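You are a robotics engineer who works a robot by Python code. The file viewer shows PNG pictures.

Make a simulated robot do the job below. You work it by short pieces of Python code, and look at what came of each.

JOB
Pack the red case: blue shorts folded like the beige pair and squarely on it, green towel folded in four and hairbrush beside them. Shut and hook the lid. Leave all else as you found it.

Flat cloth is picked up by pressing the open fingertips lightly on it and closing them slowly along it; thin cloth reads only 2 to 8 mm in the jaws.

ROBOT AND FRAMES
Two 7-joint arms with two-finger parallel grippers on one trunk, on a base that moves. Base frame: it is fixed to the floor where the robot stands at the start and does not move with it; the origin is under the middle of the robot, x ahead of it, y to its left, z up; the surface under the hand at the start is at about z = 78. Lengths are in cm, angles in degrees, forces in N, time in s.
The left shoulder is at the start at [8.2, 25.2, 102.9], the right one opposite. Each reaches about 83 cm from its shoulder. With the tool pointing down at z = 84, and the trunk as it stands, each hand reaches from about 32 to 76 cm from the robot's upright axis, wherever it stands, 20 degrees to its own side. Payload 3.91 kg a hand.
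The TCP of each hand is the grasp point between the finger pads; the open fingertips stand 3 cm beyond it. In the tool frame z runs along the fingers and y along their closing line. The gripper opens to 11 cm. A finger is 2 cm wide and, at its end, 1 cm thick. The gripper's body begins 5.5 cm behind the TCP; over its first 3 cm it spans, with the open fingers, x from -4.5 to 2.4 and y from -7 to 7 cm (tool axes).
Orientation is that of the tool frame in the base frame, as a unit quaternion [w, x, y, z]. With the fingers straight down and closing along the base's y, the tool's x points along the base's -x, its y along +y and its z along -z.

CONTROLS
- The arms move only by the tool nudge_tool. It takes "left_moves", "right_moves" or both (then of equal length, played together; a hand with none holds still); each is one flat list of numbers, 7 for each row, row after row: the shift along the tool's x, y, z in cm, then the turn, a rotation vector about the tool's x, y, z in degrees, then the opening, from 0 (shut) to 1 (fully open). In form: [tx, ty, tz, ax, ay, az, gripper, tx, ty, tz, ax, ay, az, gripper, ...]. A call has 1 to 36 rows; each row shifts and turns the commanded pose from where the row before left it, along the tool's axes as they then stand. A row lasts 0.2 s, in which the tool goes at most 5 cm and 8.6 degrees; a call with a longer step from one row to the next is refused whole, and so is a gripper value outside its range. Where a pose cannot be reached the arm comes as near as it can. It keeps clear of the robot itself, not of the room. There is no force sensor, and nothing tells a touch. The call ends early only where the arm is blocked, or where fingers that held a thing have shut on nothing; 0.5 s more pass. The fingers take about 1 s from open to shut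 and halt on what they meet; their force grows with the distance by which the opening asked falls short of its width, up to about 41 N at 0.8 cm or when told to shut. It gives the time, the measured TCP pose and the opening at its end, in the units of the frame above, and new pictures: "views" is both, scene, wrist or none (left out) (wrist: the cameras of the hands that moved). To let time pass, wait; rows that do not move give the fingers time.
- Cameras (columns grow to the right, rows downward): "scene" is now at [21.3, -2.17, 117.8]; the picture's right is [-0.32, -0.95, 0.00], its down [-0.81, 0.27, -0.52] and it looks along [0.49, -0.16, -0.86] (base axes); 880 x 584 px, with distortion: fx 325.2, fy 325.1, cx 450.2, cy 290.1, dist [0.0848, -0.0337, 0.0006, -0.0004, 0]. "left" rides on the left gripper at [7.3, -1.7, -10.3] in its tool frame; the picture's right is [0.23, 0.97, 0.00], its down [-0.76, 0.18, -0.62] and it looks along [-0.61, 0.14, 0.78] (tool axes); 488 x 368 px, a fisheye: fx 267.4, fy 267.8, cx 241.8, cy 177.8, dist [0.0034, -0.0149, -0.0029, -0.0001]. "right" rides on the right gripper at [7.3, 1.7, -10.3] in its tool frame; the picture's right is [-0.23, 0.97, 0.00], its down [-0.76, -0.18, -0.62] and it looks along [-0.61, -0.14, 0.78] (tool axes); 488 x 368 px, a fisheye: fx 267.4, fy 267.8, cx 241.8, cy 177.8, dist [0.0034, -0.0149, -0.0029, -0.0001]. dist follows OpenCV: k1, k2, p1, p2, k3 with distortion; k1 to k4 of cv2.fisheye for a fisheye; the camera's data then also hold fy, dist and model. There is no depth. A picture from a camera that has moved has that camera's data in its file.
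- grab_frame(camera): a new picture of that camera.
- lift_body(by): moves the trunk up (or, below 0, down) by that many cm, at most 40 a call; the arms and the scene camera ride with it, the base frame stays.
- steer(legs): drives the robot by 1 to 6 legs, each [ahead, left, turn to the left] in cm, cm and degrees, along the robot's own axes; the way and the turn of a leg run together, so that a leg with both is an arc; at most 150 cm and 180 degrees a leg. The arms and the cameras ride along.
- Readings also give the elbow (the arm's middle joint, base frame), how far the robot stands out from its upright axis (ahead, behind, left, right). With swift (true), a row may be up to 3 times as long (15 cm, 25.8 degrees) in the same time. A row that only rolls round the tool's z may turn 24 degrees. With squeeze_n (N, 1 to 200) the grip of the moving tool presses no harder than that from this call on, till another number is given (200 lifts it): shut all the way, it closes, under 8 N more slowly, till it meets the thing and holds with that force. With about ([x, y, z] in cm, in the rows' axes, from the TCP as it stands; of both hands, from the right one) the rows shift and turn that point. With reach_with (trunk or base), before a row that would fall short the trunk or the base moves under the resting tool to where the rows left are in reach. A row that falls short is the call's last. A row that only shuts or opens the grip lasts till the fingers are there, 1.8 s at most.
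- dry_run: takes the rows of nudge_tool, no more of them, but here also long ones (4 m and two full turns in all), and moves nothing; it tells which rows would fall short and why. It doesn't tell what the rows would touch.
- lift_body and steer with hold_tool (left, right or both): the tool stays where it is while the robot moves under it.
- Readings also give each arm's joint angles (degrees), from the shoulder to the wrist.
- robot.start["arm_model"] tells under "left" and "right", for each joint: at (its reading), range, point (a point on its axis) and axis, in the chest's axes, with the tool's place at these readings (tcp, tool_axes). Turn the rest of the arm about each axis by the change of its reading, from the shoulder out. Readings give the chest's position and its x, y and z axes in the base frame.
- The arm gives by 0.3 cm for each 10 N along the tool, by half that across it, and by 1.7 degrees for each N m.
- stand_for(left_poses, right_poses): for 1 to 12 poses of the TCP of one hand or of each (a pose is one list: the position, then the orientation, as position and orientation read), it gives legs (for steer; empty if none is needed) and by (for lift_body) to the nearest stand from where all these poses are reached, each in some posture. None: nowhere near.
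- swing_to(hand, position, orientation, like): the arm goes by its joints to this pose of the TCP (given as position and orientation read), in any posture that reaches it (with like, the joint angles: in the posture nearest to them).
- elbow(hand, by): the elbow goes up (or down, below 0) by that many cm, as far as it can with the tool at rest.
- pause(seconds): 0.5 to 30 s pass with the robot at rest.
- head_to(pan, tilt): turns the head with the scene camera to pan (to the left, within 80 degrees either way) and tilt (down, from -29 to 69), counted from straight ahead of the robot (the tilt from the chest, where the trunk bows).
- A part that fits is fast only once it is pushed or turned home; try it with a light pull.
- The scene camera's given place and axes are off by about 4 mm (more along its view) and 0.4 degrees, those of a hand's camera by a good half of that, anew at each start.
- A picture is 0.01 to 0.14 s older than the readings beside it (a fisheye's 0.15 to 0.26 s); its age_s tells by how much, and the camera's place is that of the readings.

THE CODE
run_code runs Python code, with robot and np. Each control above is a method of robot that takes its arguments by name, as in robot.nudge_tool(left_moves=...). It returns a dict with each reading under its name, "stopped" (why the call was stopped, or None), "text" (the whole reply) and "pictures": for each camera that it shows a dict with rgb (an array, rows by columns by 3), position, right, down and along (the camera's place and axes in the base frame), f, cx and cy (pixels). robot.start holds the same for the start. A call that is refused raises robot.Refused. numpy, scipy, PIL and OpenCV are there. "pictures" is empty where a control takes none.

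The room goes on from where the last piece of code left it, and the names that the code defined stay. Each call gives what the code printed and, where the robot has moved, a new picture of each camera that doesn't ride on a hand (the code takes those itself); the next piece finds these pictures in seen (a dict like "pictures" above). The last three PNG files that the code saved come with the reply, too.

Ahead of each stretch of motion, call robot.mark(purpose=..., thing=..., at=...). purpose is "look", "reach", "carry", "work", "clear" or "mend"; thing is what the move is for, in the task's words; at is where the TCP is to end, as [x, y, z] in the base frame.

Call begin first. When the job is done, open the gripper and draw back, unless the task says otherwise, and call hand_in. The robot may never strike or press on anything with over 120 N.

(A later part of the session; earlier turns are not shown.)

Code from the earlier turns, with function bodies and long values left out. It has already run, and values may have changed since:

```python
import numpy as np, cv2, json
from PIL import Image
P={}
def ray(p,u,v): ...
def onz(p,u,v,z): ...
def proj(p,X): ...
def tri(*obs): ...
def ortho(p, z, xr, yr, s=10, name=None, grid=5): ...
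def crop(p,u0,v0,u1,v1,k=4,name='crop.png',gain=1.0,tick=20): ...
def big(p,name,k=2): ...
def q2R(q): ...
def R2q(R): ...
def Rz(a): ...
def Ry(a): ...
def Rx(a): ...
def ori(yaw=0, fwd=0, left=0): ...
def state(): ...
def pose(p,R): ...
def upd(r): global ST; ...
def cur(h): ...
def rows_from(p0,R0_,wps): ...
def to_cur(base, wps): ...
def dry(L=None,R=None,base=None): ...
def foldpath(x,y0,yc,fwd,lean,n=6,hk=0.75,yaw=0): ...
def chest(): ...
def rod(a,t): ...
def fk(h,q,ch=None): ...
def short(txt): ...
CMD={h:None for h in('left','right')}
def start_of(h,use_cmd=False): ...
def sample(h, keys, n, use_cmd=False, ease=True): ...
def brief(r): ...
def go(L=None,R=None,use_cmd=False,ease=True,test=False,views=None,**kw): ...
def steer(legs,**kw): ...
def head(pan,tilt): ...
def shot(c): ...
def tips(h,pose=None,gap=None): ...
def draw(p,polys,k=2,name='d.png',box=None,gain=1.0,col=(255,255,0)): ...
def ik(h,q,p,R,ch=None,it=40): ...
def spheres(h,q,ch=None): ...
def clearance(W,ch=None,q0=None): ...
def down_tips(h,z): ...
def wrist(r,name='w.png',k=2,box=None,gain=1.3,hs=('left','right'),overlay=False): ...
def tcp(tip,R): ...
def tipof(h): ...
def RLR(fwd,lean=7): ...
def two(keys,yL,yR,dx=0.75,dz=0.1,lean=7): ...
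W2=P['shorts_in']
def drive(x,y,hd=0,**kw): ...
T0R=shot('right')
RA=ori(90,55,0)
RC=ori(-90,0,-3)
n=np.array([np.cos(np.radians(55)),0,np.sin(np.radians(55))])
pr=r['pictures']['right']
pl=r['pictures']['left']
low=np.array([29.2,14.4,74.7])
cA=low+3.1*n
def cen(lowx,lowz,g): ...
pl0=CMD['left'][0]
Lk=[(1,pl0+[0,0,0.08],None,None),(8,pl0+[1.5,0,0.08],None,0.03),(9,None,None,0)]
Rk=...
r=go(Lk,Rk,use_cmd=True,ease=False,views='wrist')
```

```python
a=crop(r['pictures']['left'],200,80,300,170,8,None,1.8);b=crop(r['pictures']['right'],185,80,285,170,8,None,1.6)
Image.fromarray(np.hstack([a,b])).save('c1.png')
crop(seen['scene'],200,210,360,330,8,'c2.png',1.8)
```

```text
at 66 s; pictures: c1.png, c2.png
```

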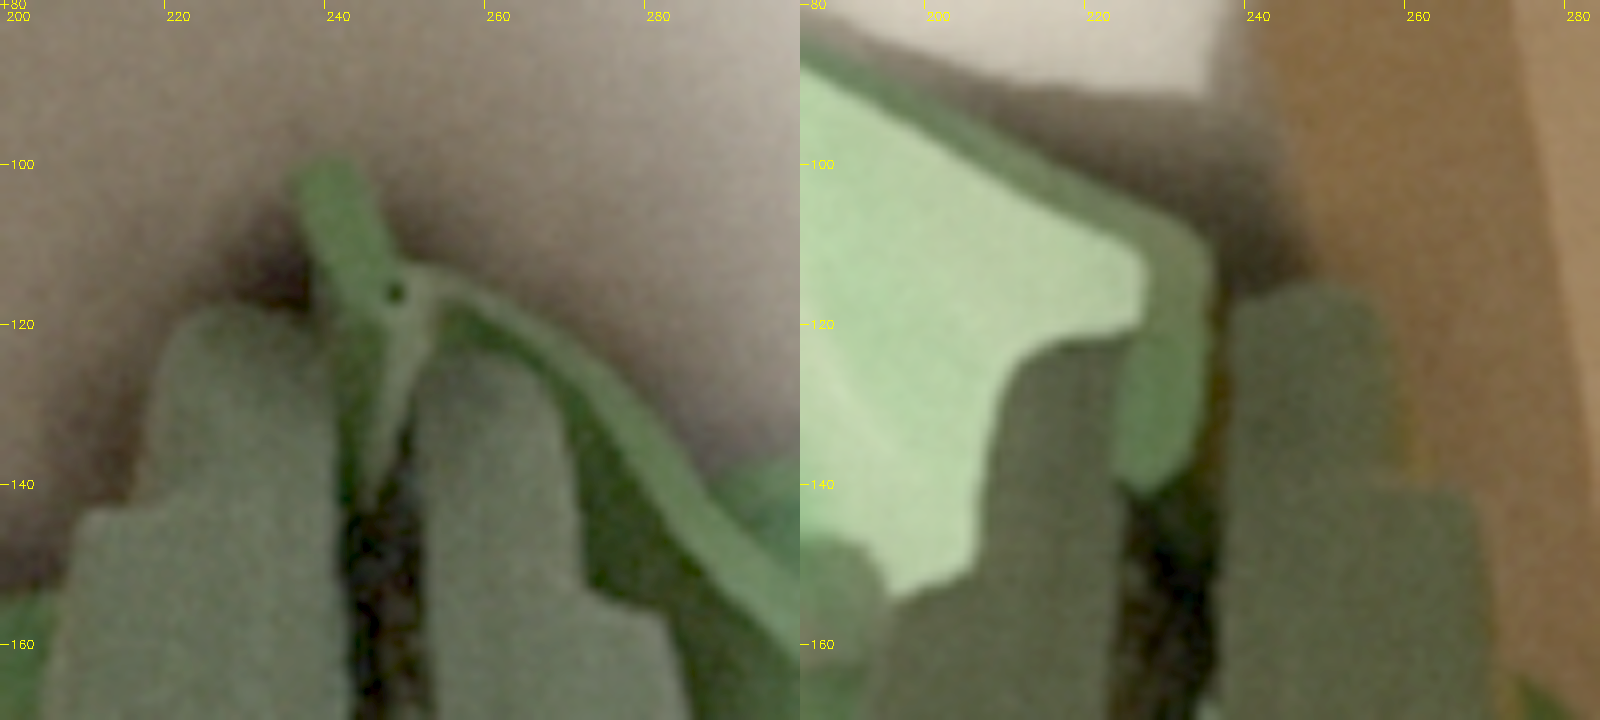

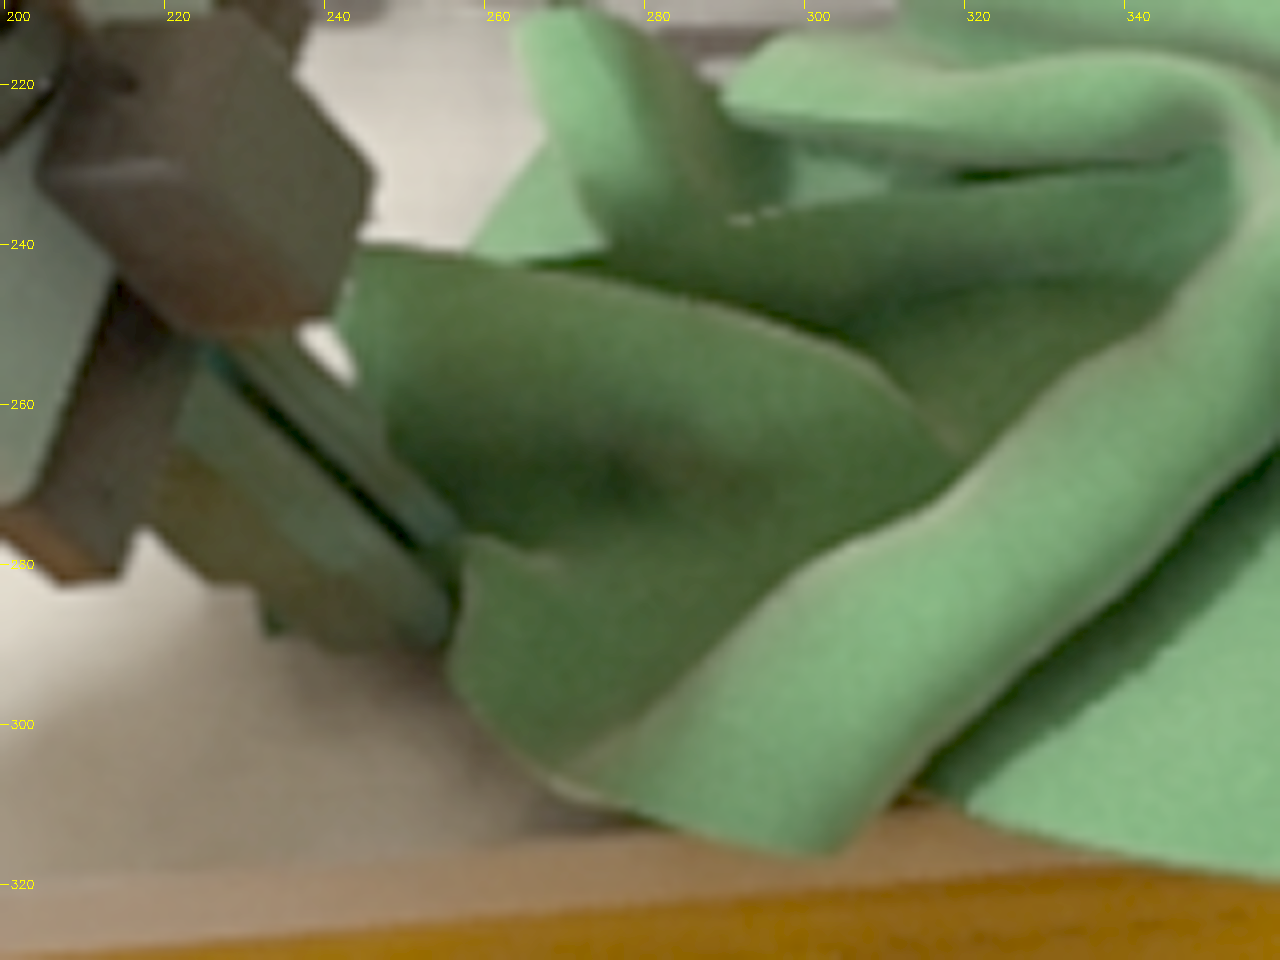

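```python
def oL(f,l=0): return ori(-90,f,-l)
def oR(f,l=0): return ori(90,f,l)
def K(t,p,R,g=None): return (t,tcp(p,R),R,g)
Lk=[K(5,(35,41.3,86),oL(5,3)),K(12,(36.5,38.5,101),oL(14,3)),K(18,(38,34.3,112),oL(20,3))]
Rk=[K(5,(33,11,86.5),oR(42,0)),K(12,(37,3,101),oR(27,2)),K(18,(39,-2.7,112),oR(20,3))]
W=go(Lk,Rk,use_cmd=True,test=True);print(clearance(W)[0])
robot.mark(purpose='carry',thing='green towel',at=[37,34.3,115])
r=go(Lk,Rk,use_cmd=True,views='wrist');wrist(r)
s=head(0,35);P['hang1']=s;big(s,'a.png',1.6)
```

```text
left max step 2.57 1.29
right max step 2.81 2.6
every row is in reach
[19.3 19.7 20.3 21.1 21.9 22.7 23.6 24.4 25.2 25.7 26.1 26.6 27.  27.4
 27.7 27.9 28.1 28.2]
t 70.6 stopped None base [-16.05, 15.77, -0.1] chest [-9.37, 15.74, 104.11]
left [36.89, 34.41, 114.85] gap 0.38 err [-0.08 -0.04  0.03] rot [ 0.1 -0.2 -0.2] q [149.4, 36.2, -71.8, 92.9, 97.1, -108.5, -30.0] elbow [17.8, 58.19, 116.0]
right [37.85, -2.8, 114.82] gap 0.42 err [-0.12  0.05  0.  ] rot [-0.2 -0.3  0.2] q [156.6, 36.1, -83.1, 90.6, 101.8, -101.4, -32.7] elbow [16.12, -26.81, 118.7]
left joints allow a turn about the tool's z of: [140.0, -200.0]
right joints allow a turn about the tool's z of: [200.0, -140.0]
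at 73 s; pictures: scene, w.png, a.png
```

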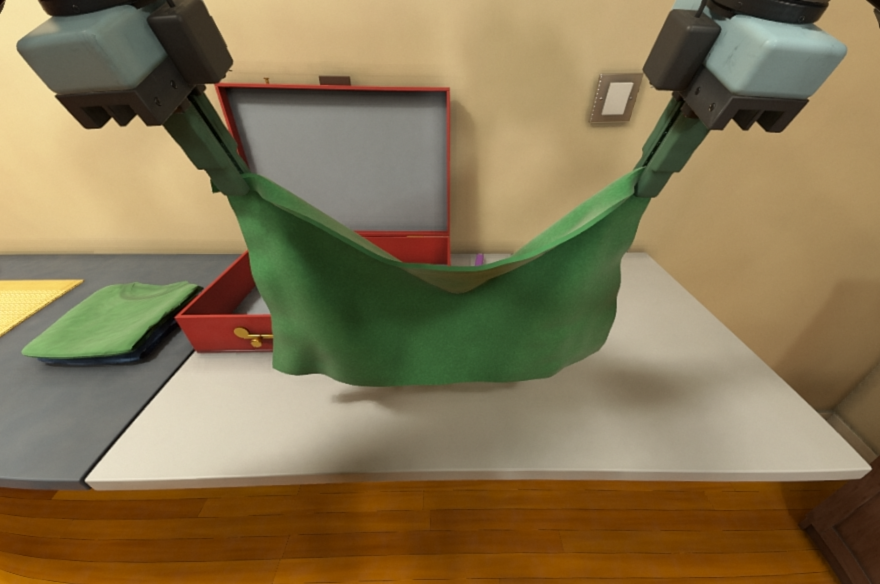

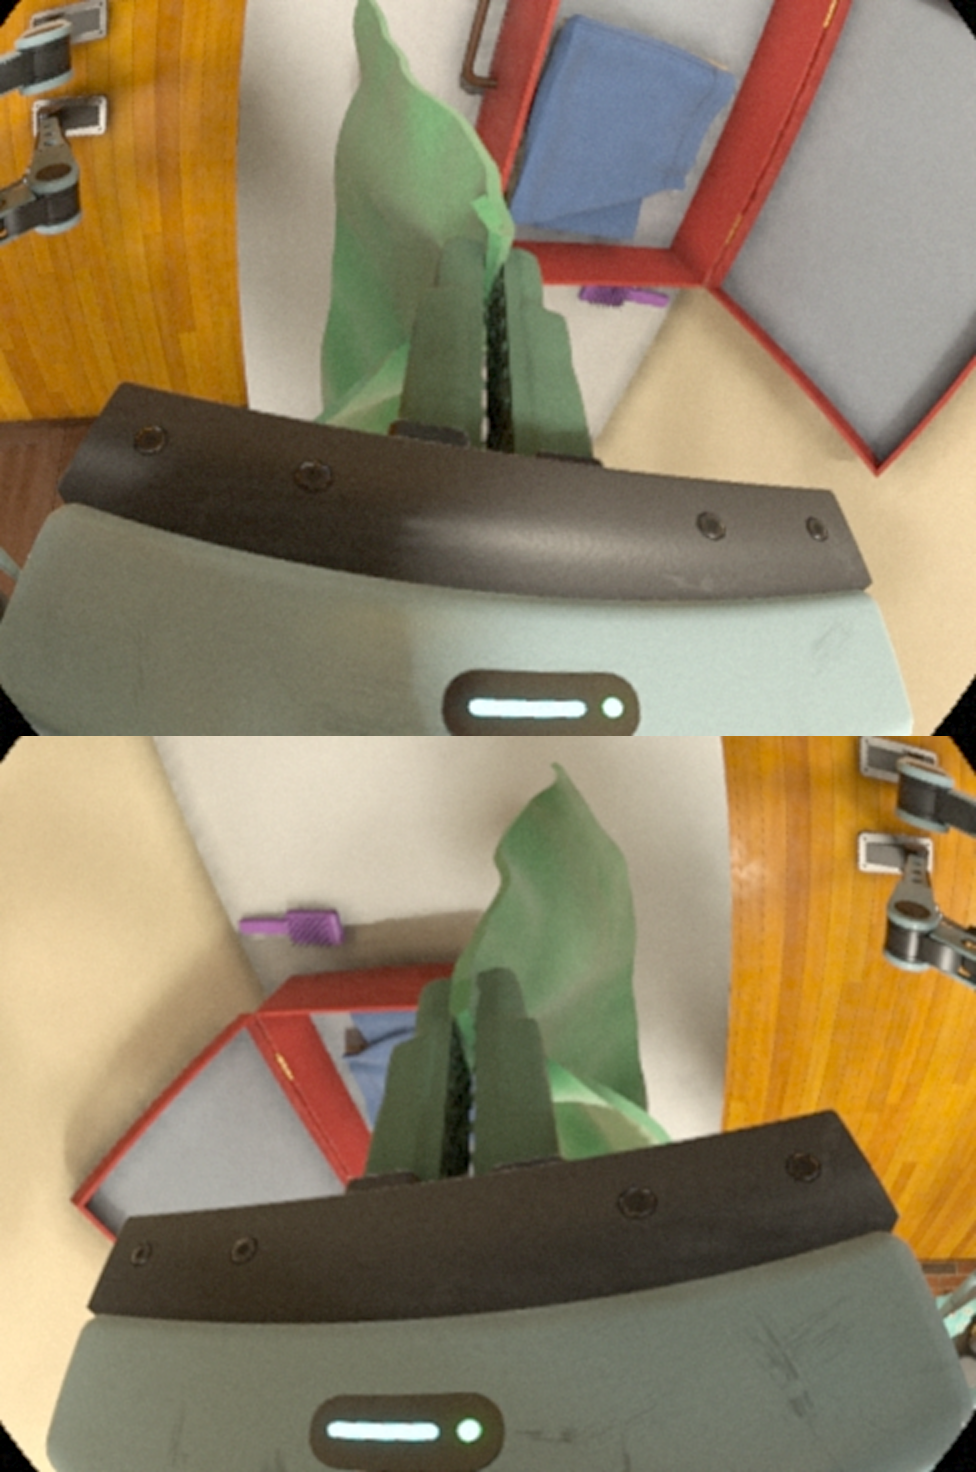

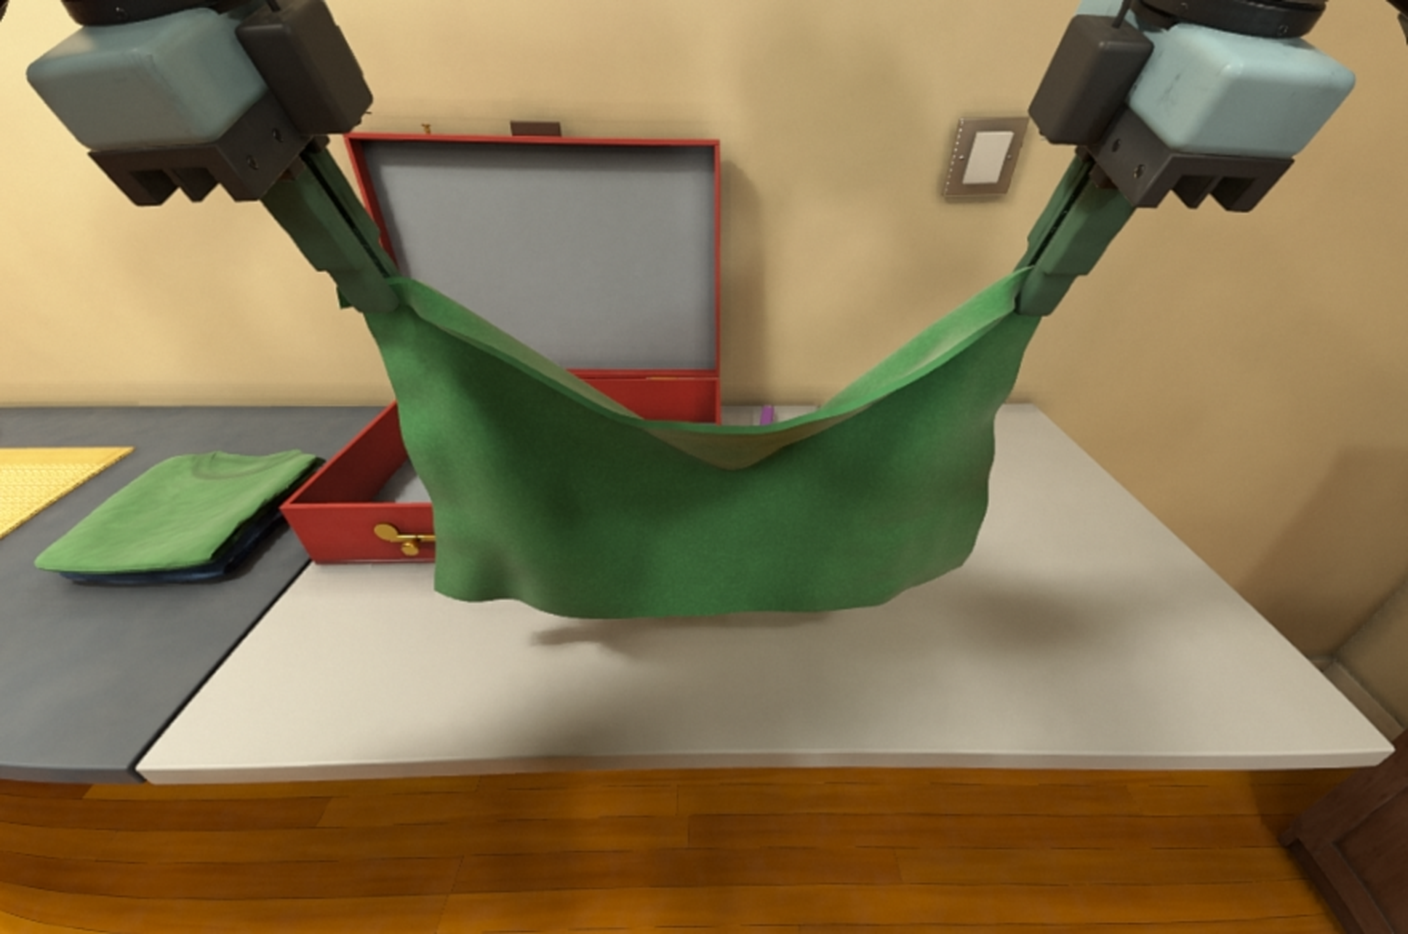

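```python
def onx(p,u,v,x):
    d=ray(p,u,v); o=np.array(p['position']); return o+d*(x-o[0])/d[0]
H=P['hang1'];hl,hr=r['pictures']['left'],r['pictures']['right']
print('D',tri((H,272,368),(hl,182,-2)),'B',tri((H,603,351),(hr,277,13)))
print('mid bottom',onx(H,440,385,37))
pts=[(250,177),(290,205),(340,235),(390,263),(440,270),(490,269),(540,252),(590,222),(638,170)]
for xm in (37,34,31,29):
    Q=np.array([onx(H,u,v,37.5-(37.5-xm)*(1-((i-4)/4)**2)) for i,(u,v) in enumerate(pts)])
    print(xm,np.linalg.norm(np.diff(Q,axis=0),axis=1).sum().round(1),Q[0].round(1),Q[4].round(1),Q[-1].round(1))
print(tipof('left'),tipof('right'))
crop(H,200,60,470,110,5,'c1.png')
```

```text
D (array([37.32, 38.89, 88.  ]), [0.27, 0.27]) B (array([41.64, -5.98, 87.13]), [0.43, 0.43])
mid bottom [37.         16.93699811 84.84300137]
37 40.6 [ 37.5  33.  112.5] [ 37.   16.6 103.3] [ 37.5  -0.8 113.1]
34 39.2 [ 37.5  33.  112.5] [ 34.   16.5 105.2] [ 37.5  -0.8 113.1]
31 39.3 [ 37.5  33.  112.5] [ 31.   16.4 107. ] [ 37.5  -0.8 113.1]
29 40.2 [ 37.5  33.  112.5] [ 29.   16.4 108.2] [ 37.5  -0.8 113.1]
[ 37.9258314   34.26267536 112.03835479] [ 38.90403813  -2.69835779 112.00426732]
at 73 s; pictures: c1.png
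```

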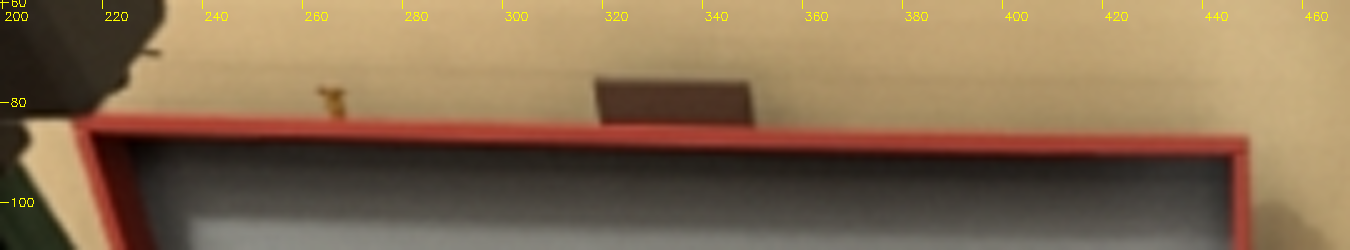

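```python
robot.mark(purpose='carry',thing='green towel',at=[44,7,115])
r=drive(-9,-11)
s=head(0,50)
print(tipof('left'),tipof('right'))
def tw(keys,yc=-11.3,dx=1.0,dz=0.15):
    Lk=[];Rk=[]
    for t,x,z,sep,f,g in keys:
        Lk.append(K(t,(x,yc+sep/2,z),oL(f,3),g));Rk.append(K(t,(x+dx,yc-sep/2,z+dz),oR(f,3),g))
    return Lk,Rk
Lk,Rk=tw([(7,41,106,42.0,15,None)])
r=go(Lk,Rk,views='both');wrist(r);big(r['pictures']['scene'],'a.png',1.6)
```

```text
t 76.4 stopped None base [-9.13, -12.08, -0.2] chest [-2.39, -12.06, 104.13]
left [43.85, 6.65, 114.8] gap 0.38 q [149.4, 36.2, -71.8, 92.9, 97.1, -108.4, -30.0] elbow [24.79, 30.39, 116.0]
right [44.87, -30.56, 114.83] gap 0.42 q [156.5, 36.0, -83.1, 90.3, 102.0, -101.6, -32.8] elbow [23.2, -54.49, 118.7]

[ 44.90603699   6.46416446 111.97835291] [ 45.90403813 -30.44835779 112.00426732]
t 80.2 stopped None base [-9.12, -12.1, -0.2] chest [-2.39, -12.09, 104.18]
left [40.15, 9.83, 108.87] gap 0.38 err [-0.07 -0.02 -0.02] rot [-0.  -0.   0.1] q [147.0, 46.4, -75.7, 106.0, 102.6, -105.0, -26.6] elbow [22.19, 35.21, 113.49]
right [41.13, -32.46, 109.02] gap 0.42 err [-0.09 -0.01 -0.02] rot [ 0.  -0.  -0.1] q [152.2, 43.8, -83.2, 103.5, 104.5, -100.4, -27.3] elbow [22.01, -58.21, 115.71]
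left joints allow a turn about the tool's z of: [140.0, -200.0]
right joints allow a turn about the tool's z of: [200.0, -140.0]
at 80 s; pictures: scene, w.png, a.png
```

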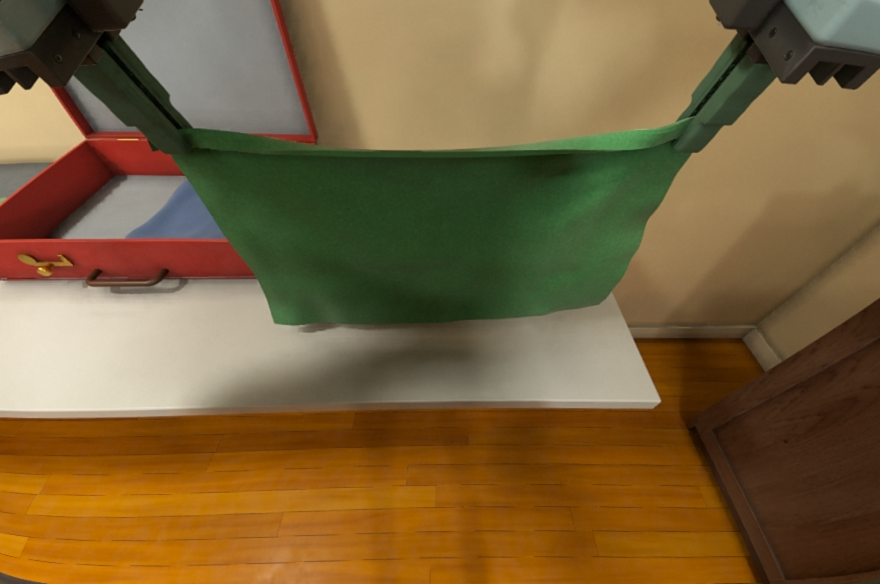

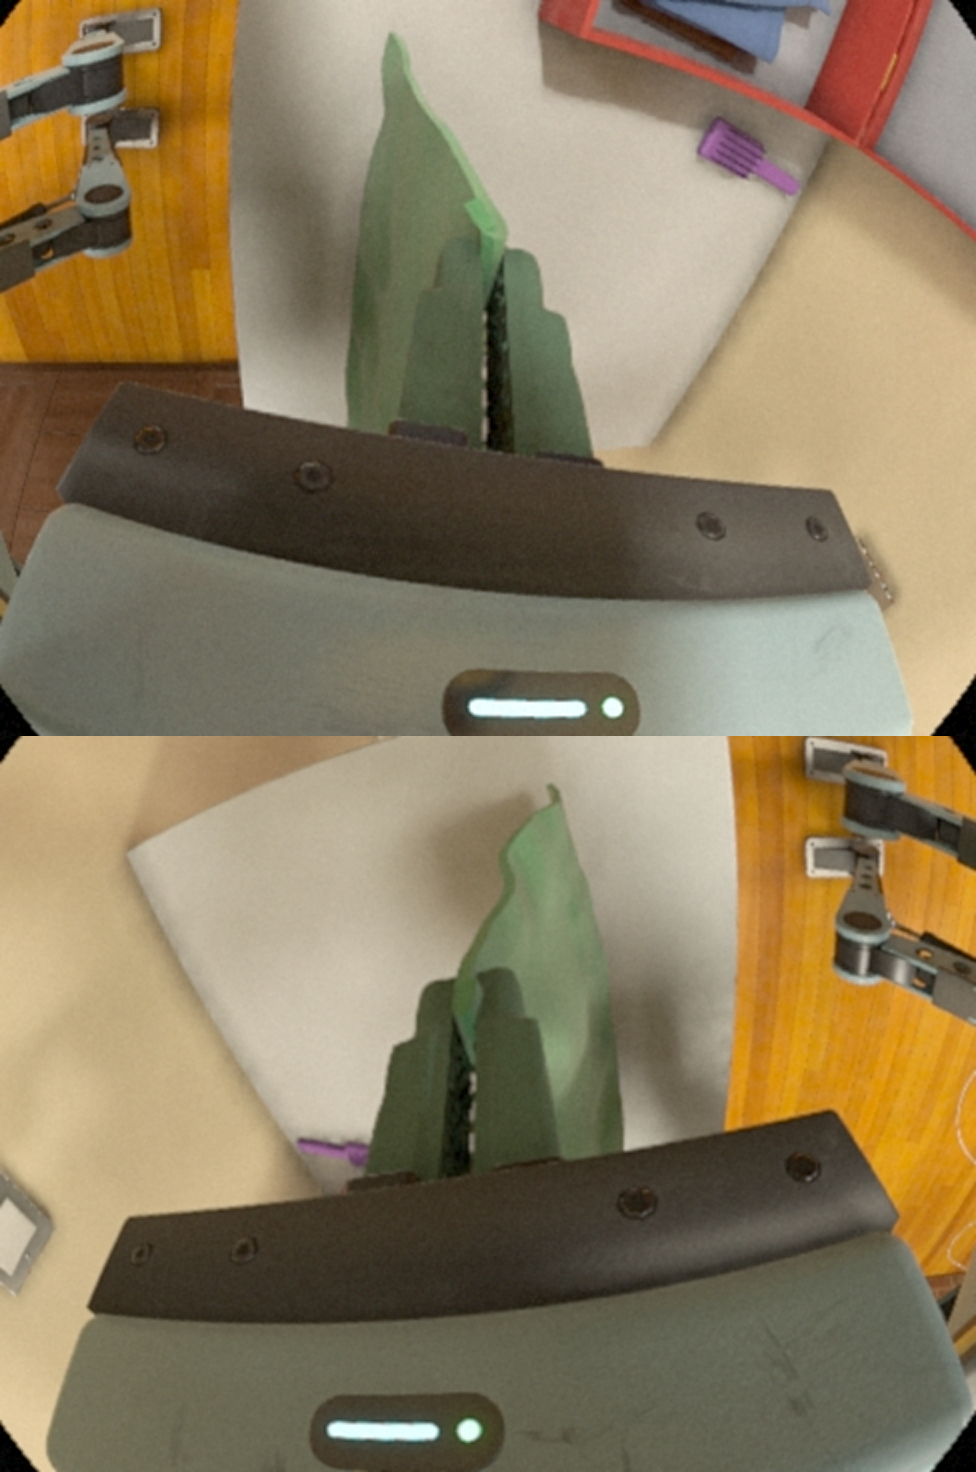

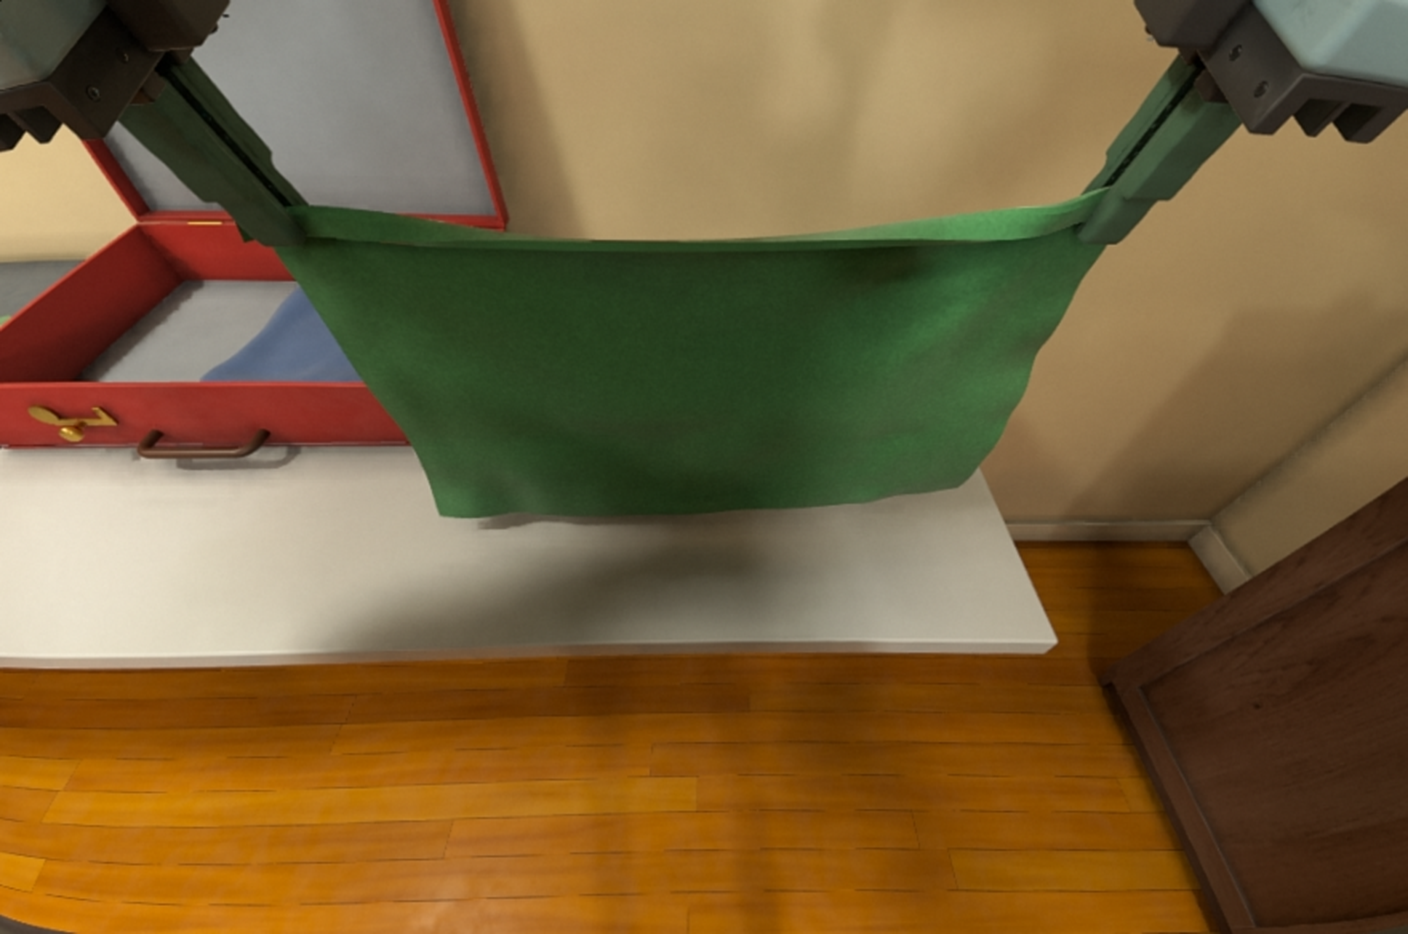

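```python
Lk,Rk=tw([(3,42.5,103.0,42.3,13,None),(9,51,97,42.4,8,None),(16,59,89.3,42.4,5,None)])
robot.mark(purpose='work',thing='green towel',at=[58.7,10,92.3])
r=go(Lk,Rk,use_cmd=True,views='both');wrist(r)
P['lay1']=r['pictures']
a=ortho(r['pictures']['scene'],78.3,(30,70),(-42,18),16,'o.png',grid=2)
```

```text
t 84.4 stopped None base [-9.12, -12.1, -0.2] chest [-2.39, -12.09, 104.17]
left [58.71, 10.01, 92.29] gap 0.38 err [-0.03 -0.05  0.01] rot [-0.2 -0.2  0.1] q [129.8, 27.1, -85.2, 60.7, 90.5, -92.9, -55.8] elbow [30.19, 25.49, 106.41]
right [59.64, -32.69, 92.5] gap 0.42 err [-0.1  -0.03  0.07] rot [ 0.1 -0.2 -0.1] q [133.2, 23.2, -92.4, 55.8, 96.1, -89.6, -57.1] elbow [30.58, -47.69, 107.99]
left joints allow a turn about the tool's z of: [110.0, -220.0]
right joints allow a turn about the tool's z of: [230.0, -110.0]
at 85 s; pictures: scene, w.png, o.png
```

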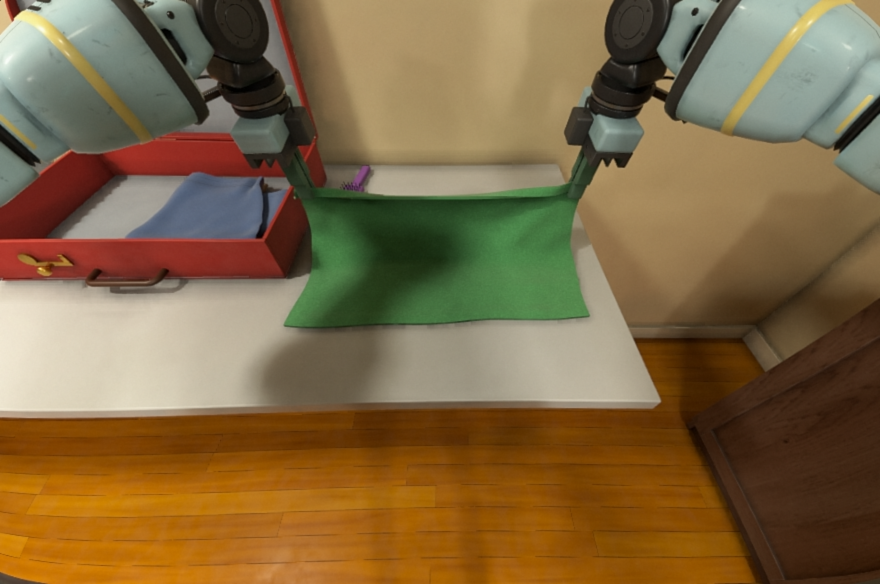

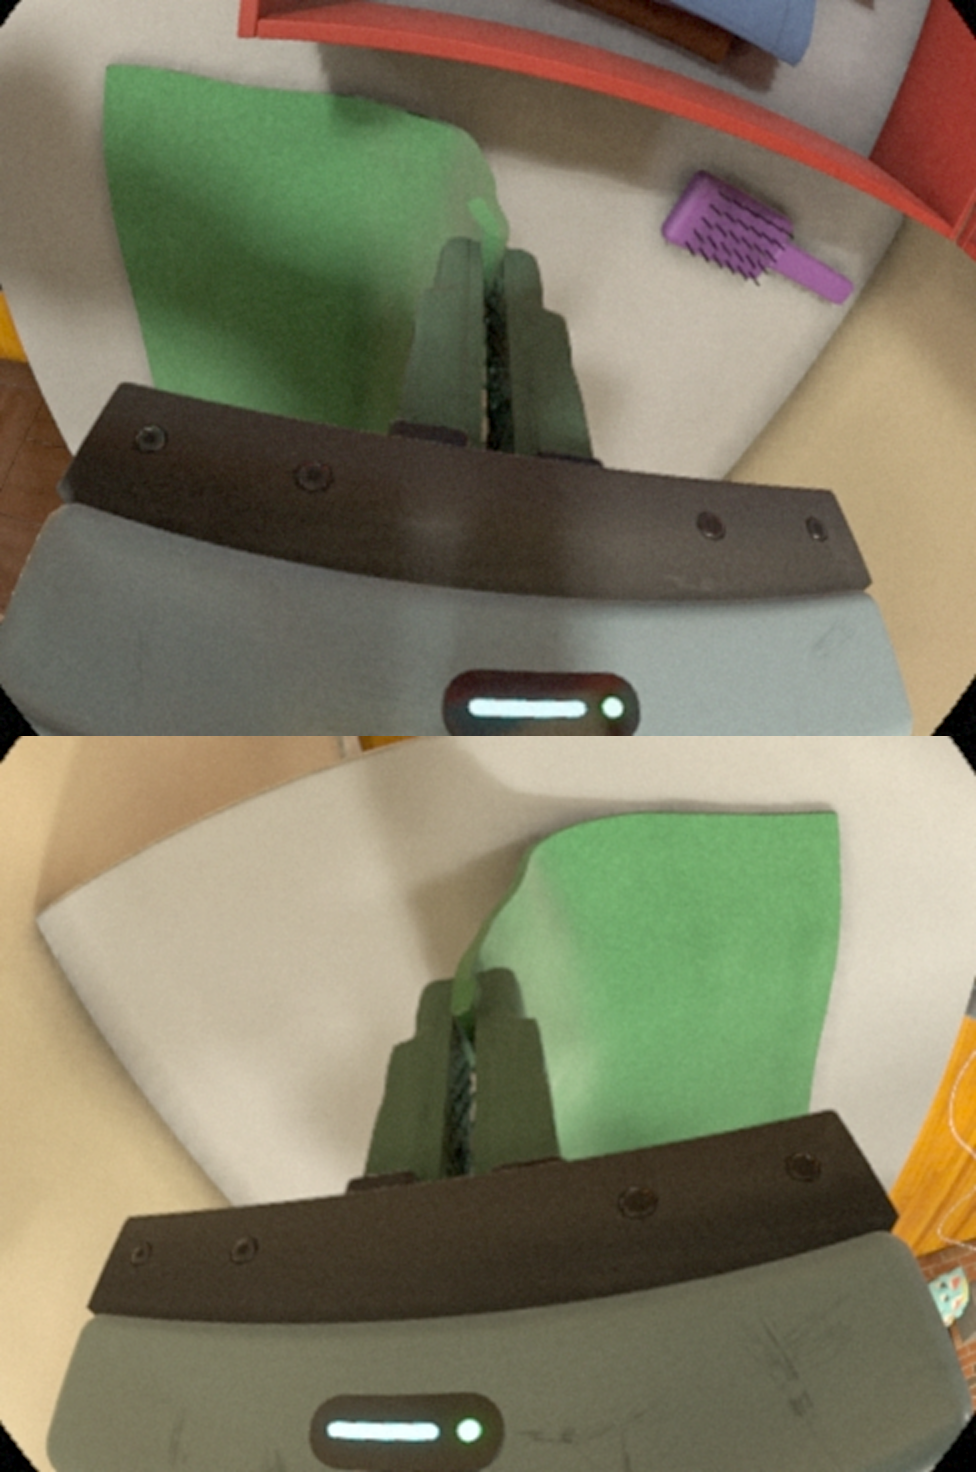

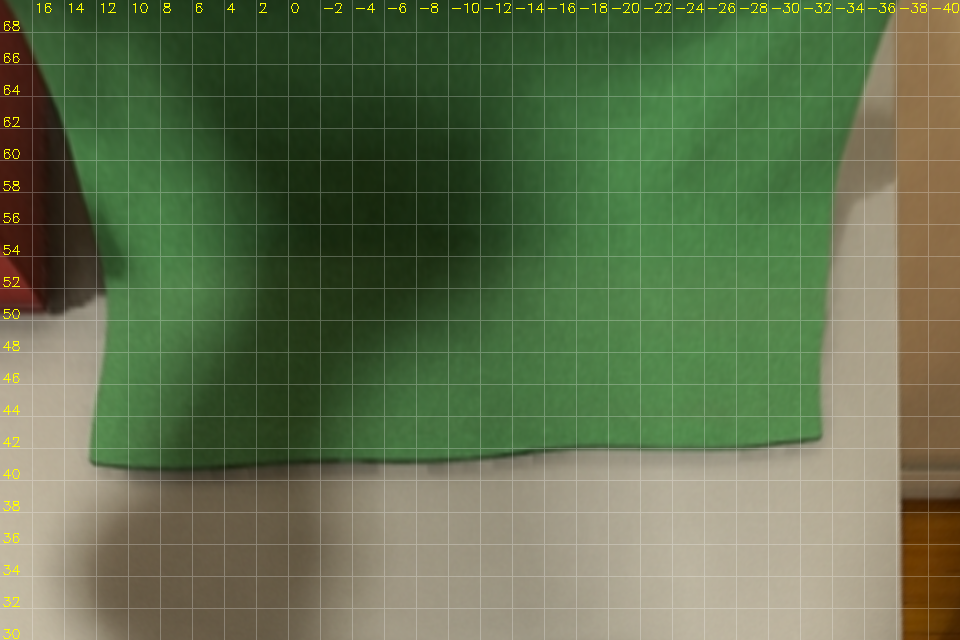

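```python
F=P['lay1']
D=onz(F['left'],54,33,78.4);B=onz(F['right'],417.5,38.5,78.6);print(D,B)
tl=np.array([D[0]+3.0,D[1]-2.2,80.3]);tr=np.array([B[0]+2.4,B[1]+1.7,80.5])
print(tl,tr,np.linalg.norm(tl-tr))
if np.linalg.norm(tl-tr)>42.5:
    e=(np.linalg.norm(tl-tr)-42.5)/2;tl[1]-=e;tr[1]+=e
Lk=[K(4,(55,tl[1],90.0),oL(15,3)),K(9,(48.5,tl[1],86.5),oL(32,3)),K(14,tl,oL(42,3))]
Rk=[K(4,(56.3,tr[1],90.2),oR(15,3)),K(9,(50.3,tr[1],86.7),oR(32,3)),K(14,tr,oR(42,3))]
W=go(Lk,Rk,use_cmd=True,test=True)
robot.mark(purpose='work',thing='green towel',at=[42,10,82.5])
r=go(Lk,Rk,use_cmd=True,views='both');wrist(r)
P['lay2']=r['pictures']
a=ortho(r['pictures']['scene'],78.6,(30,70),(-42,18),16,'o.png',grid=2)
```

```text
[41.22946877 12.14191641 78.4       ] [ 43.5918978  -34.12598429  78.6       ]
[44.22946877  9.94191641 80.3       ] [ 45.9918978  -32.42598429  80.5       ] 42.40501345831674
left max step 2.11 3.4
right max step 2.11 3.4
every row is in reach
t 87.8 stopped None base [-9.12, -12.1, -0.2] chest [-2.4, -12.08, 104.32]
left [42.09, 9.99, 82.55] gap 0.38 err [-0.13 -0.07  0.02] rot [ 0.  -0.2 -0.2] q [114.8, 58.1, -93.6, 133.6, 36.9, -74.8, -5.2] elbow [19.19, 39.71, 99.82]
right [43.85, -32.55, 82.72] gap 0.42 err [-0.13 -0.01 -0.01] rot [-0.   0.1 -0.1] q [123.1, 52.9, -101.8, 129.5, 39.1, -72.3, -1.2] elbow [21.51, -62.08, 102.2]
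left joints allow a turn about the tool's z of: [190.0, -270.0]
right joints allow a turn about the tool's z of: [270.0, -200.0]
at 88 s; pictures: scene, w.png, o.png
```

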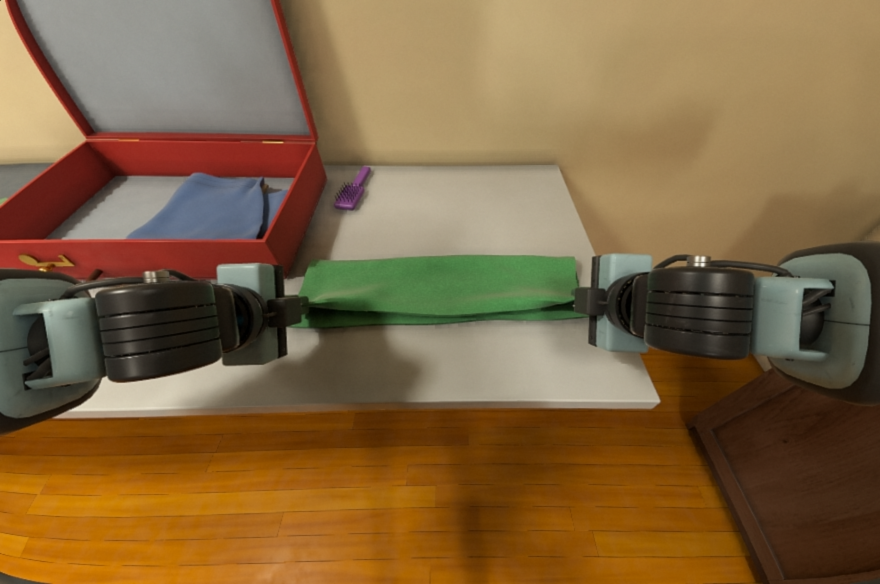

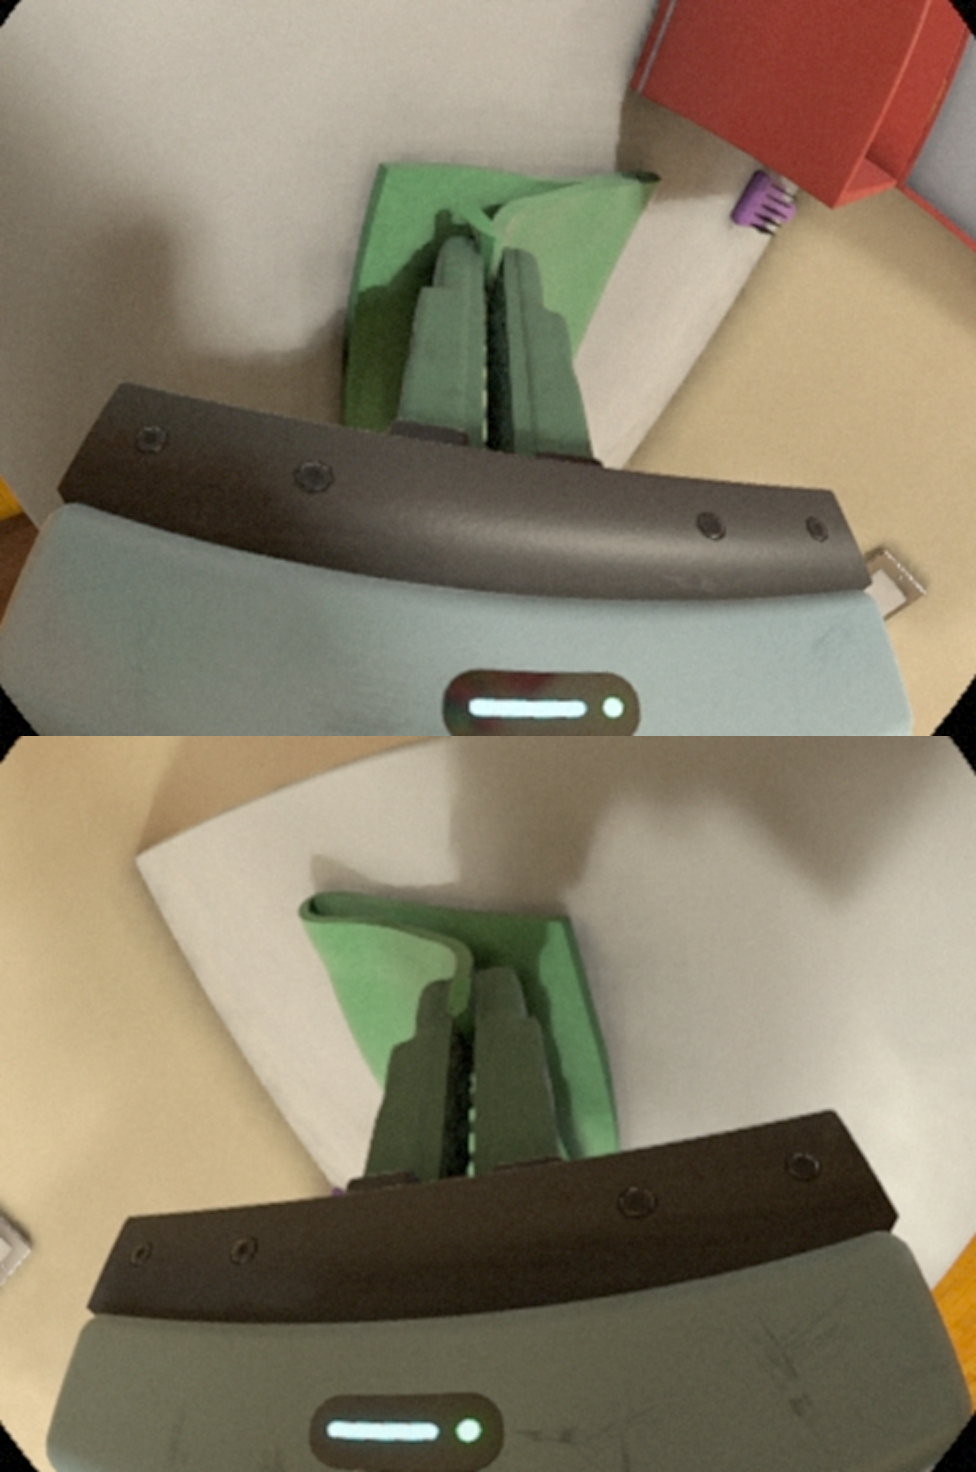

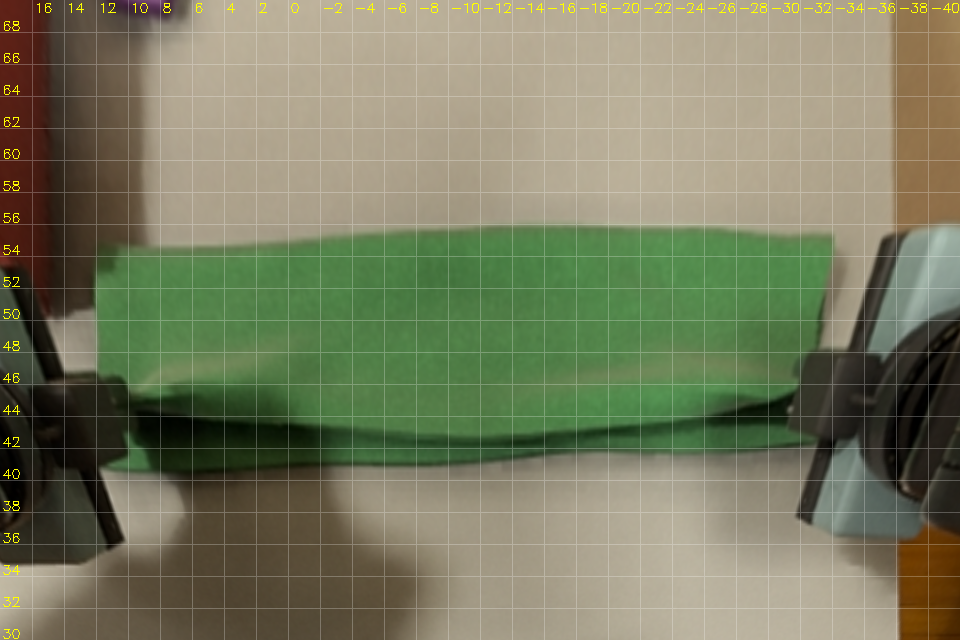

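```python
robot.mark(purpose='clear',thing='green towel',at=[47,-4,93])
Lk=[K(1,tl+[-.4,0,0],oL(42,3)),K(2,tl+[-.6,0,.2],oL(42,3),0.2),K(6,tl+[-4.2,0.3,3.2],oL(38,3),0.25),K(11,(43,6,88),ori(-52,22,0),0.45),K(18,(48,-4,89),ori(2,0,0),0.55)]
Rk=[K(1,tr+[-.4,0,0],oR(42,3)),K(2,tr+[-.6,0,.2],oR(42,3),0.2),K(6,tr+[-4.2,-0.3,3.2],oR(38,3),0.25),K(11,(42,-35,88),ori(52,24,0),0.35),K(18,(46,-38,93),ori(0,15,0),0.45)]
W=go(Lk,Rk,use_cmd=True,test=True);print(clearance(W)[0])
r=go(Lk,Rk,use_cmd=True,views='both');wrist(r)
P['lay3']=r['pictures']
a=ortho(r['pictures']['scene'],78.8,(34,62),(-42,18),16,None,grid=2);b=ortho(r['pictures']['left'],79,(34,62),(-42,18),16,None,grid=2)
Image.fromarray(np.vstack([a,b])).save('o.png')
```

```text
left max step 2.25 8.29
right max step 1.44 7.81
every row is in reach
[33.1 33.1 33.2 33.4 33.6 33.8 32.9 31.8 30.2 28.8 27.5 25.9 24.1 22.4
 21.  20.  19.6 19.8]
t 92.3 stopped None base [-9.12, -12.1, -0.2] chest [-2.37, -12.08, 104.06]
left [47.91, -4.03, 92.07] gap 6.16 err [-0.09 -0.03  0.07] rot [-0.   0.1  0.2] q [125.8, 19.5, -78.3, 82.3, 90.0, -102.5, 65.3] elbow [31.71, 21.39, 104.52]
right [45.12, -38.06, 95.89] gap 4.83 err [-0.1  -0.06 -0.01] rot [-0.2 -0.1  0.1] q [136.0, 52.0, -85.5, 108.1, 88.7, -92.6, 55.7] elbow [21.5, -61.72, 107.89]
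left joints allow a turn about the tool's z of: [230.0, -100.0]
right joints allow a turn about the tool's z of: [110.0, -220.0]
at 92 s; pictures: scene, w.png, o.png
```

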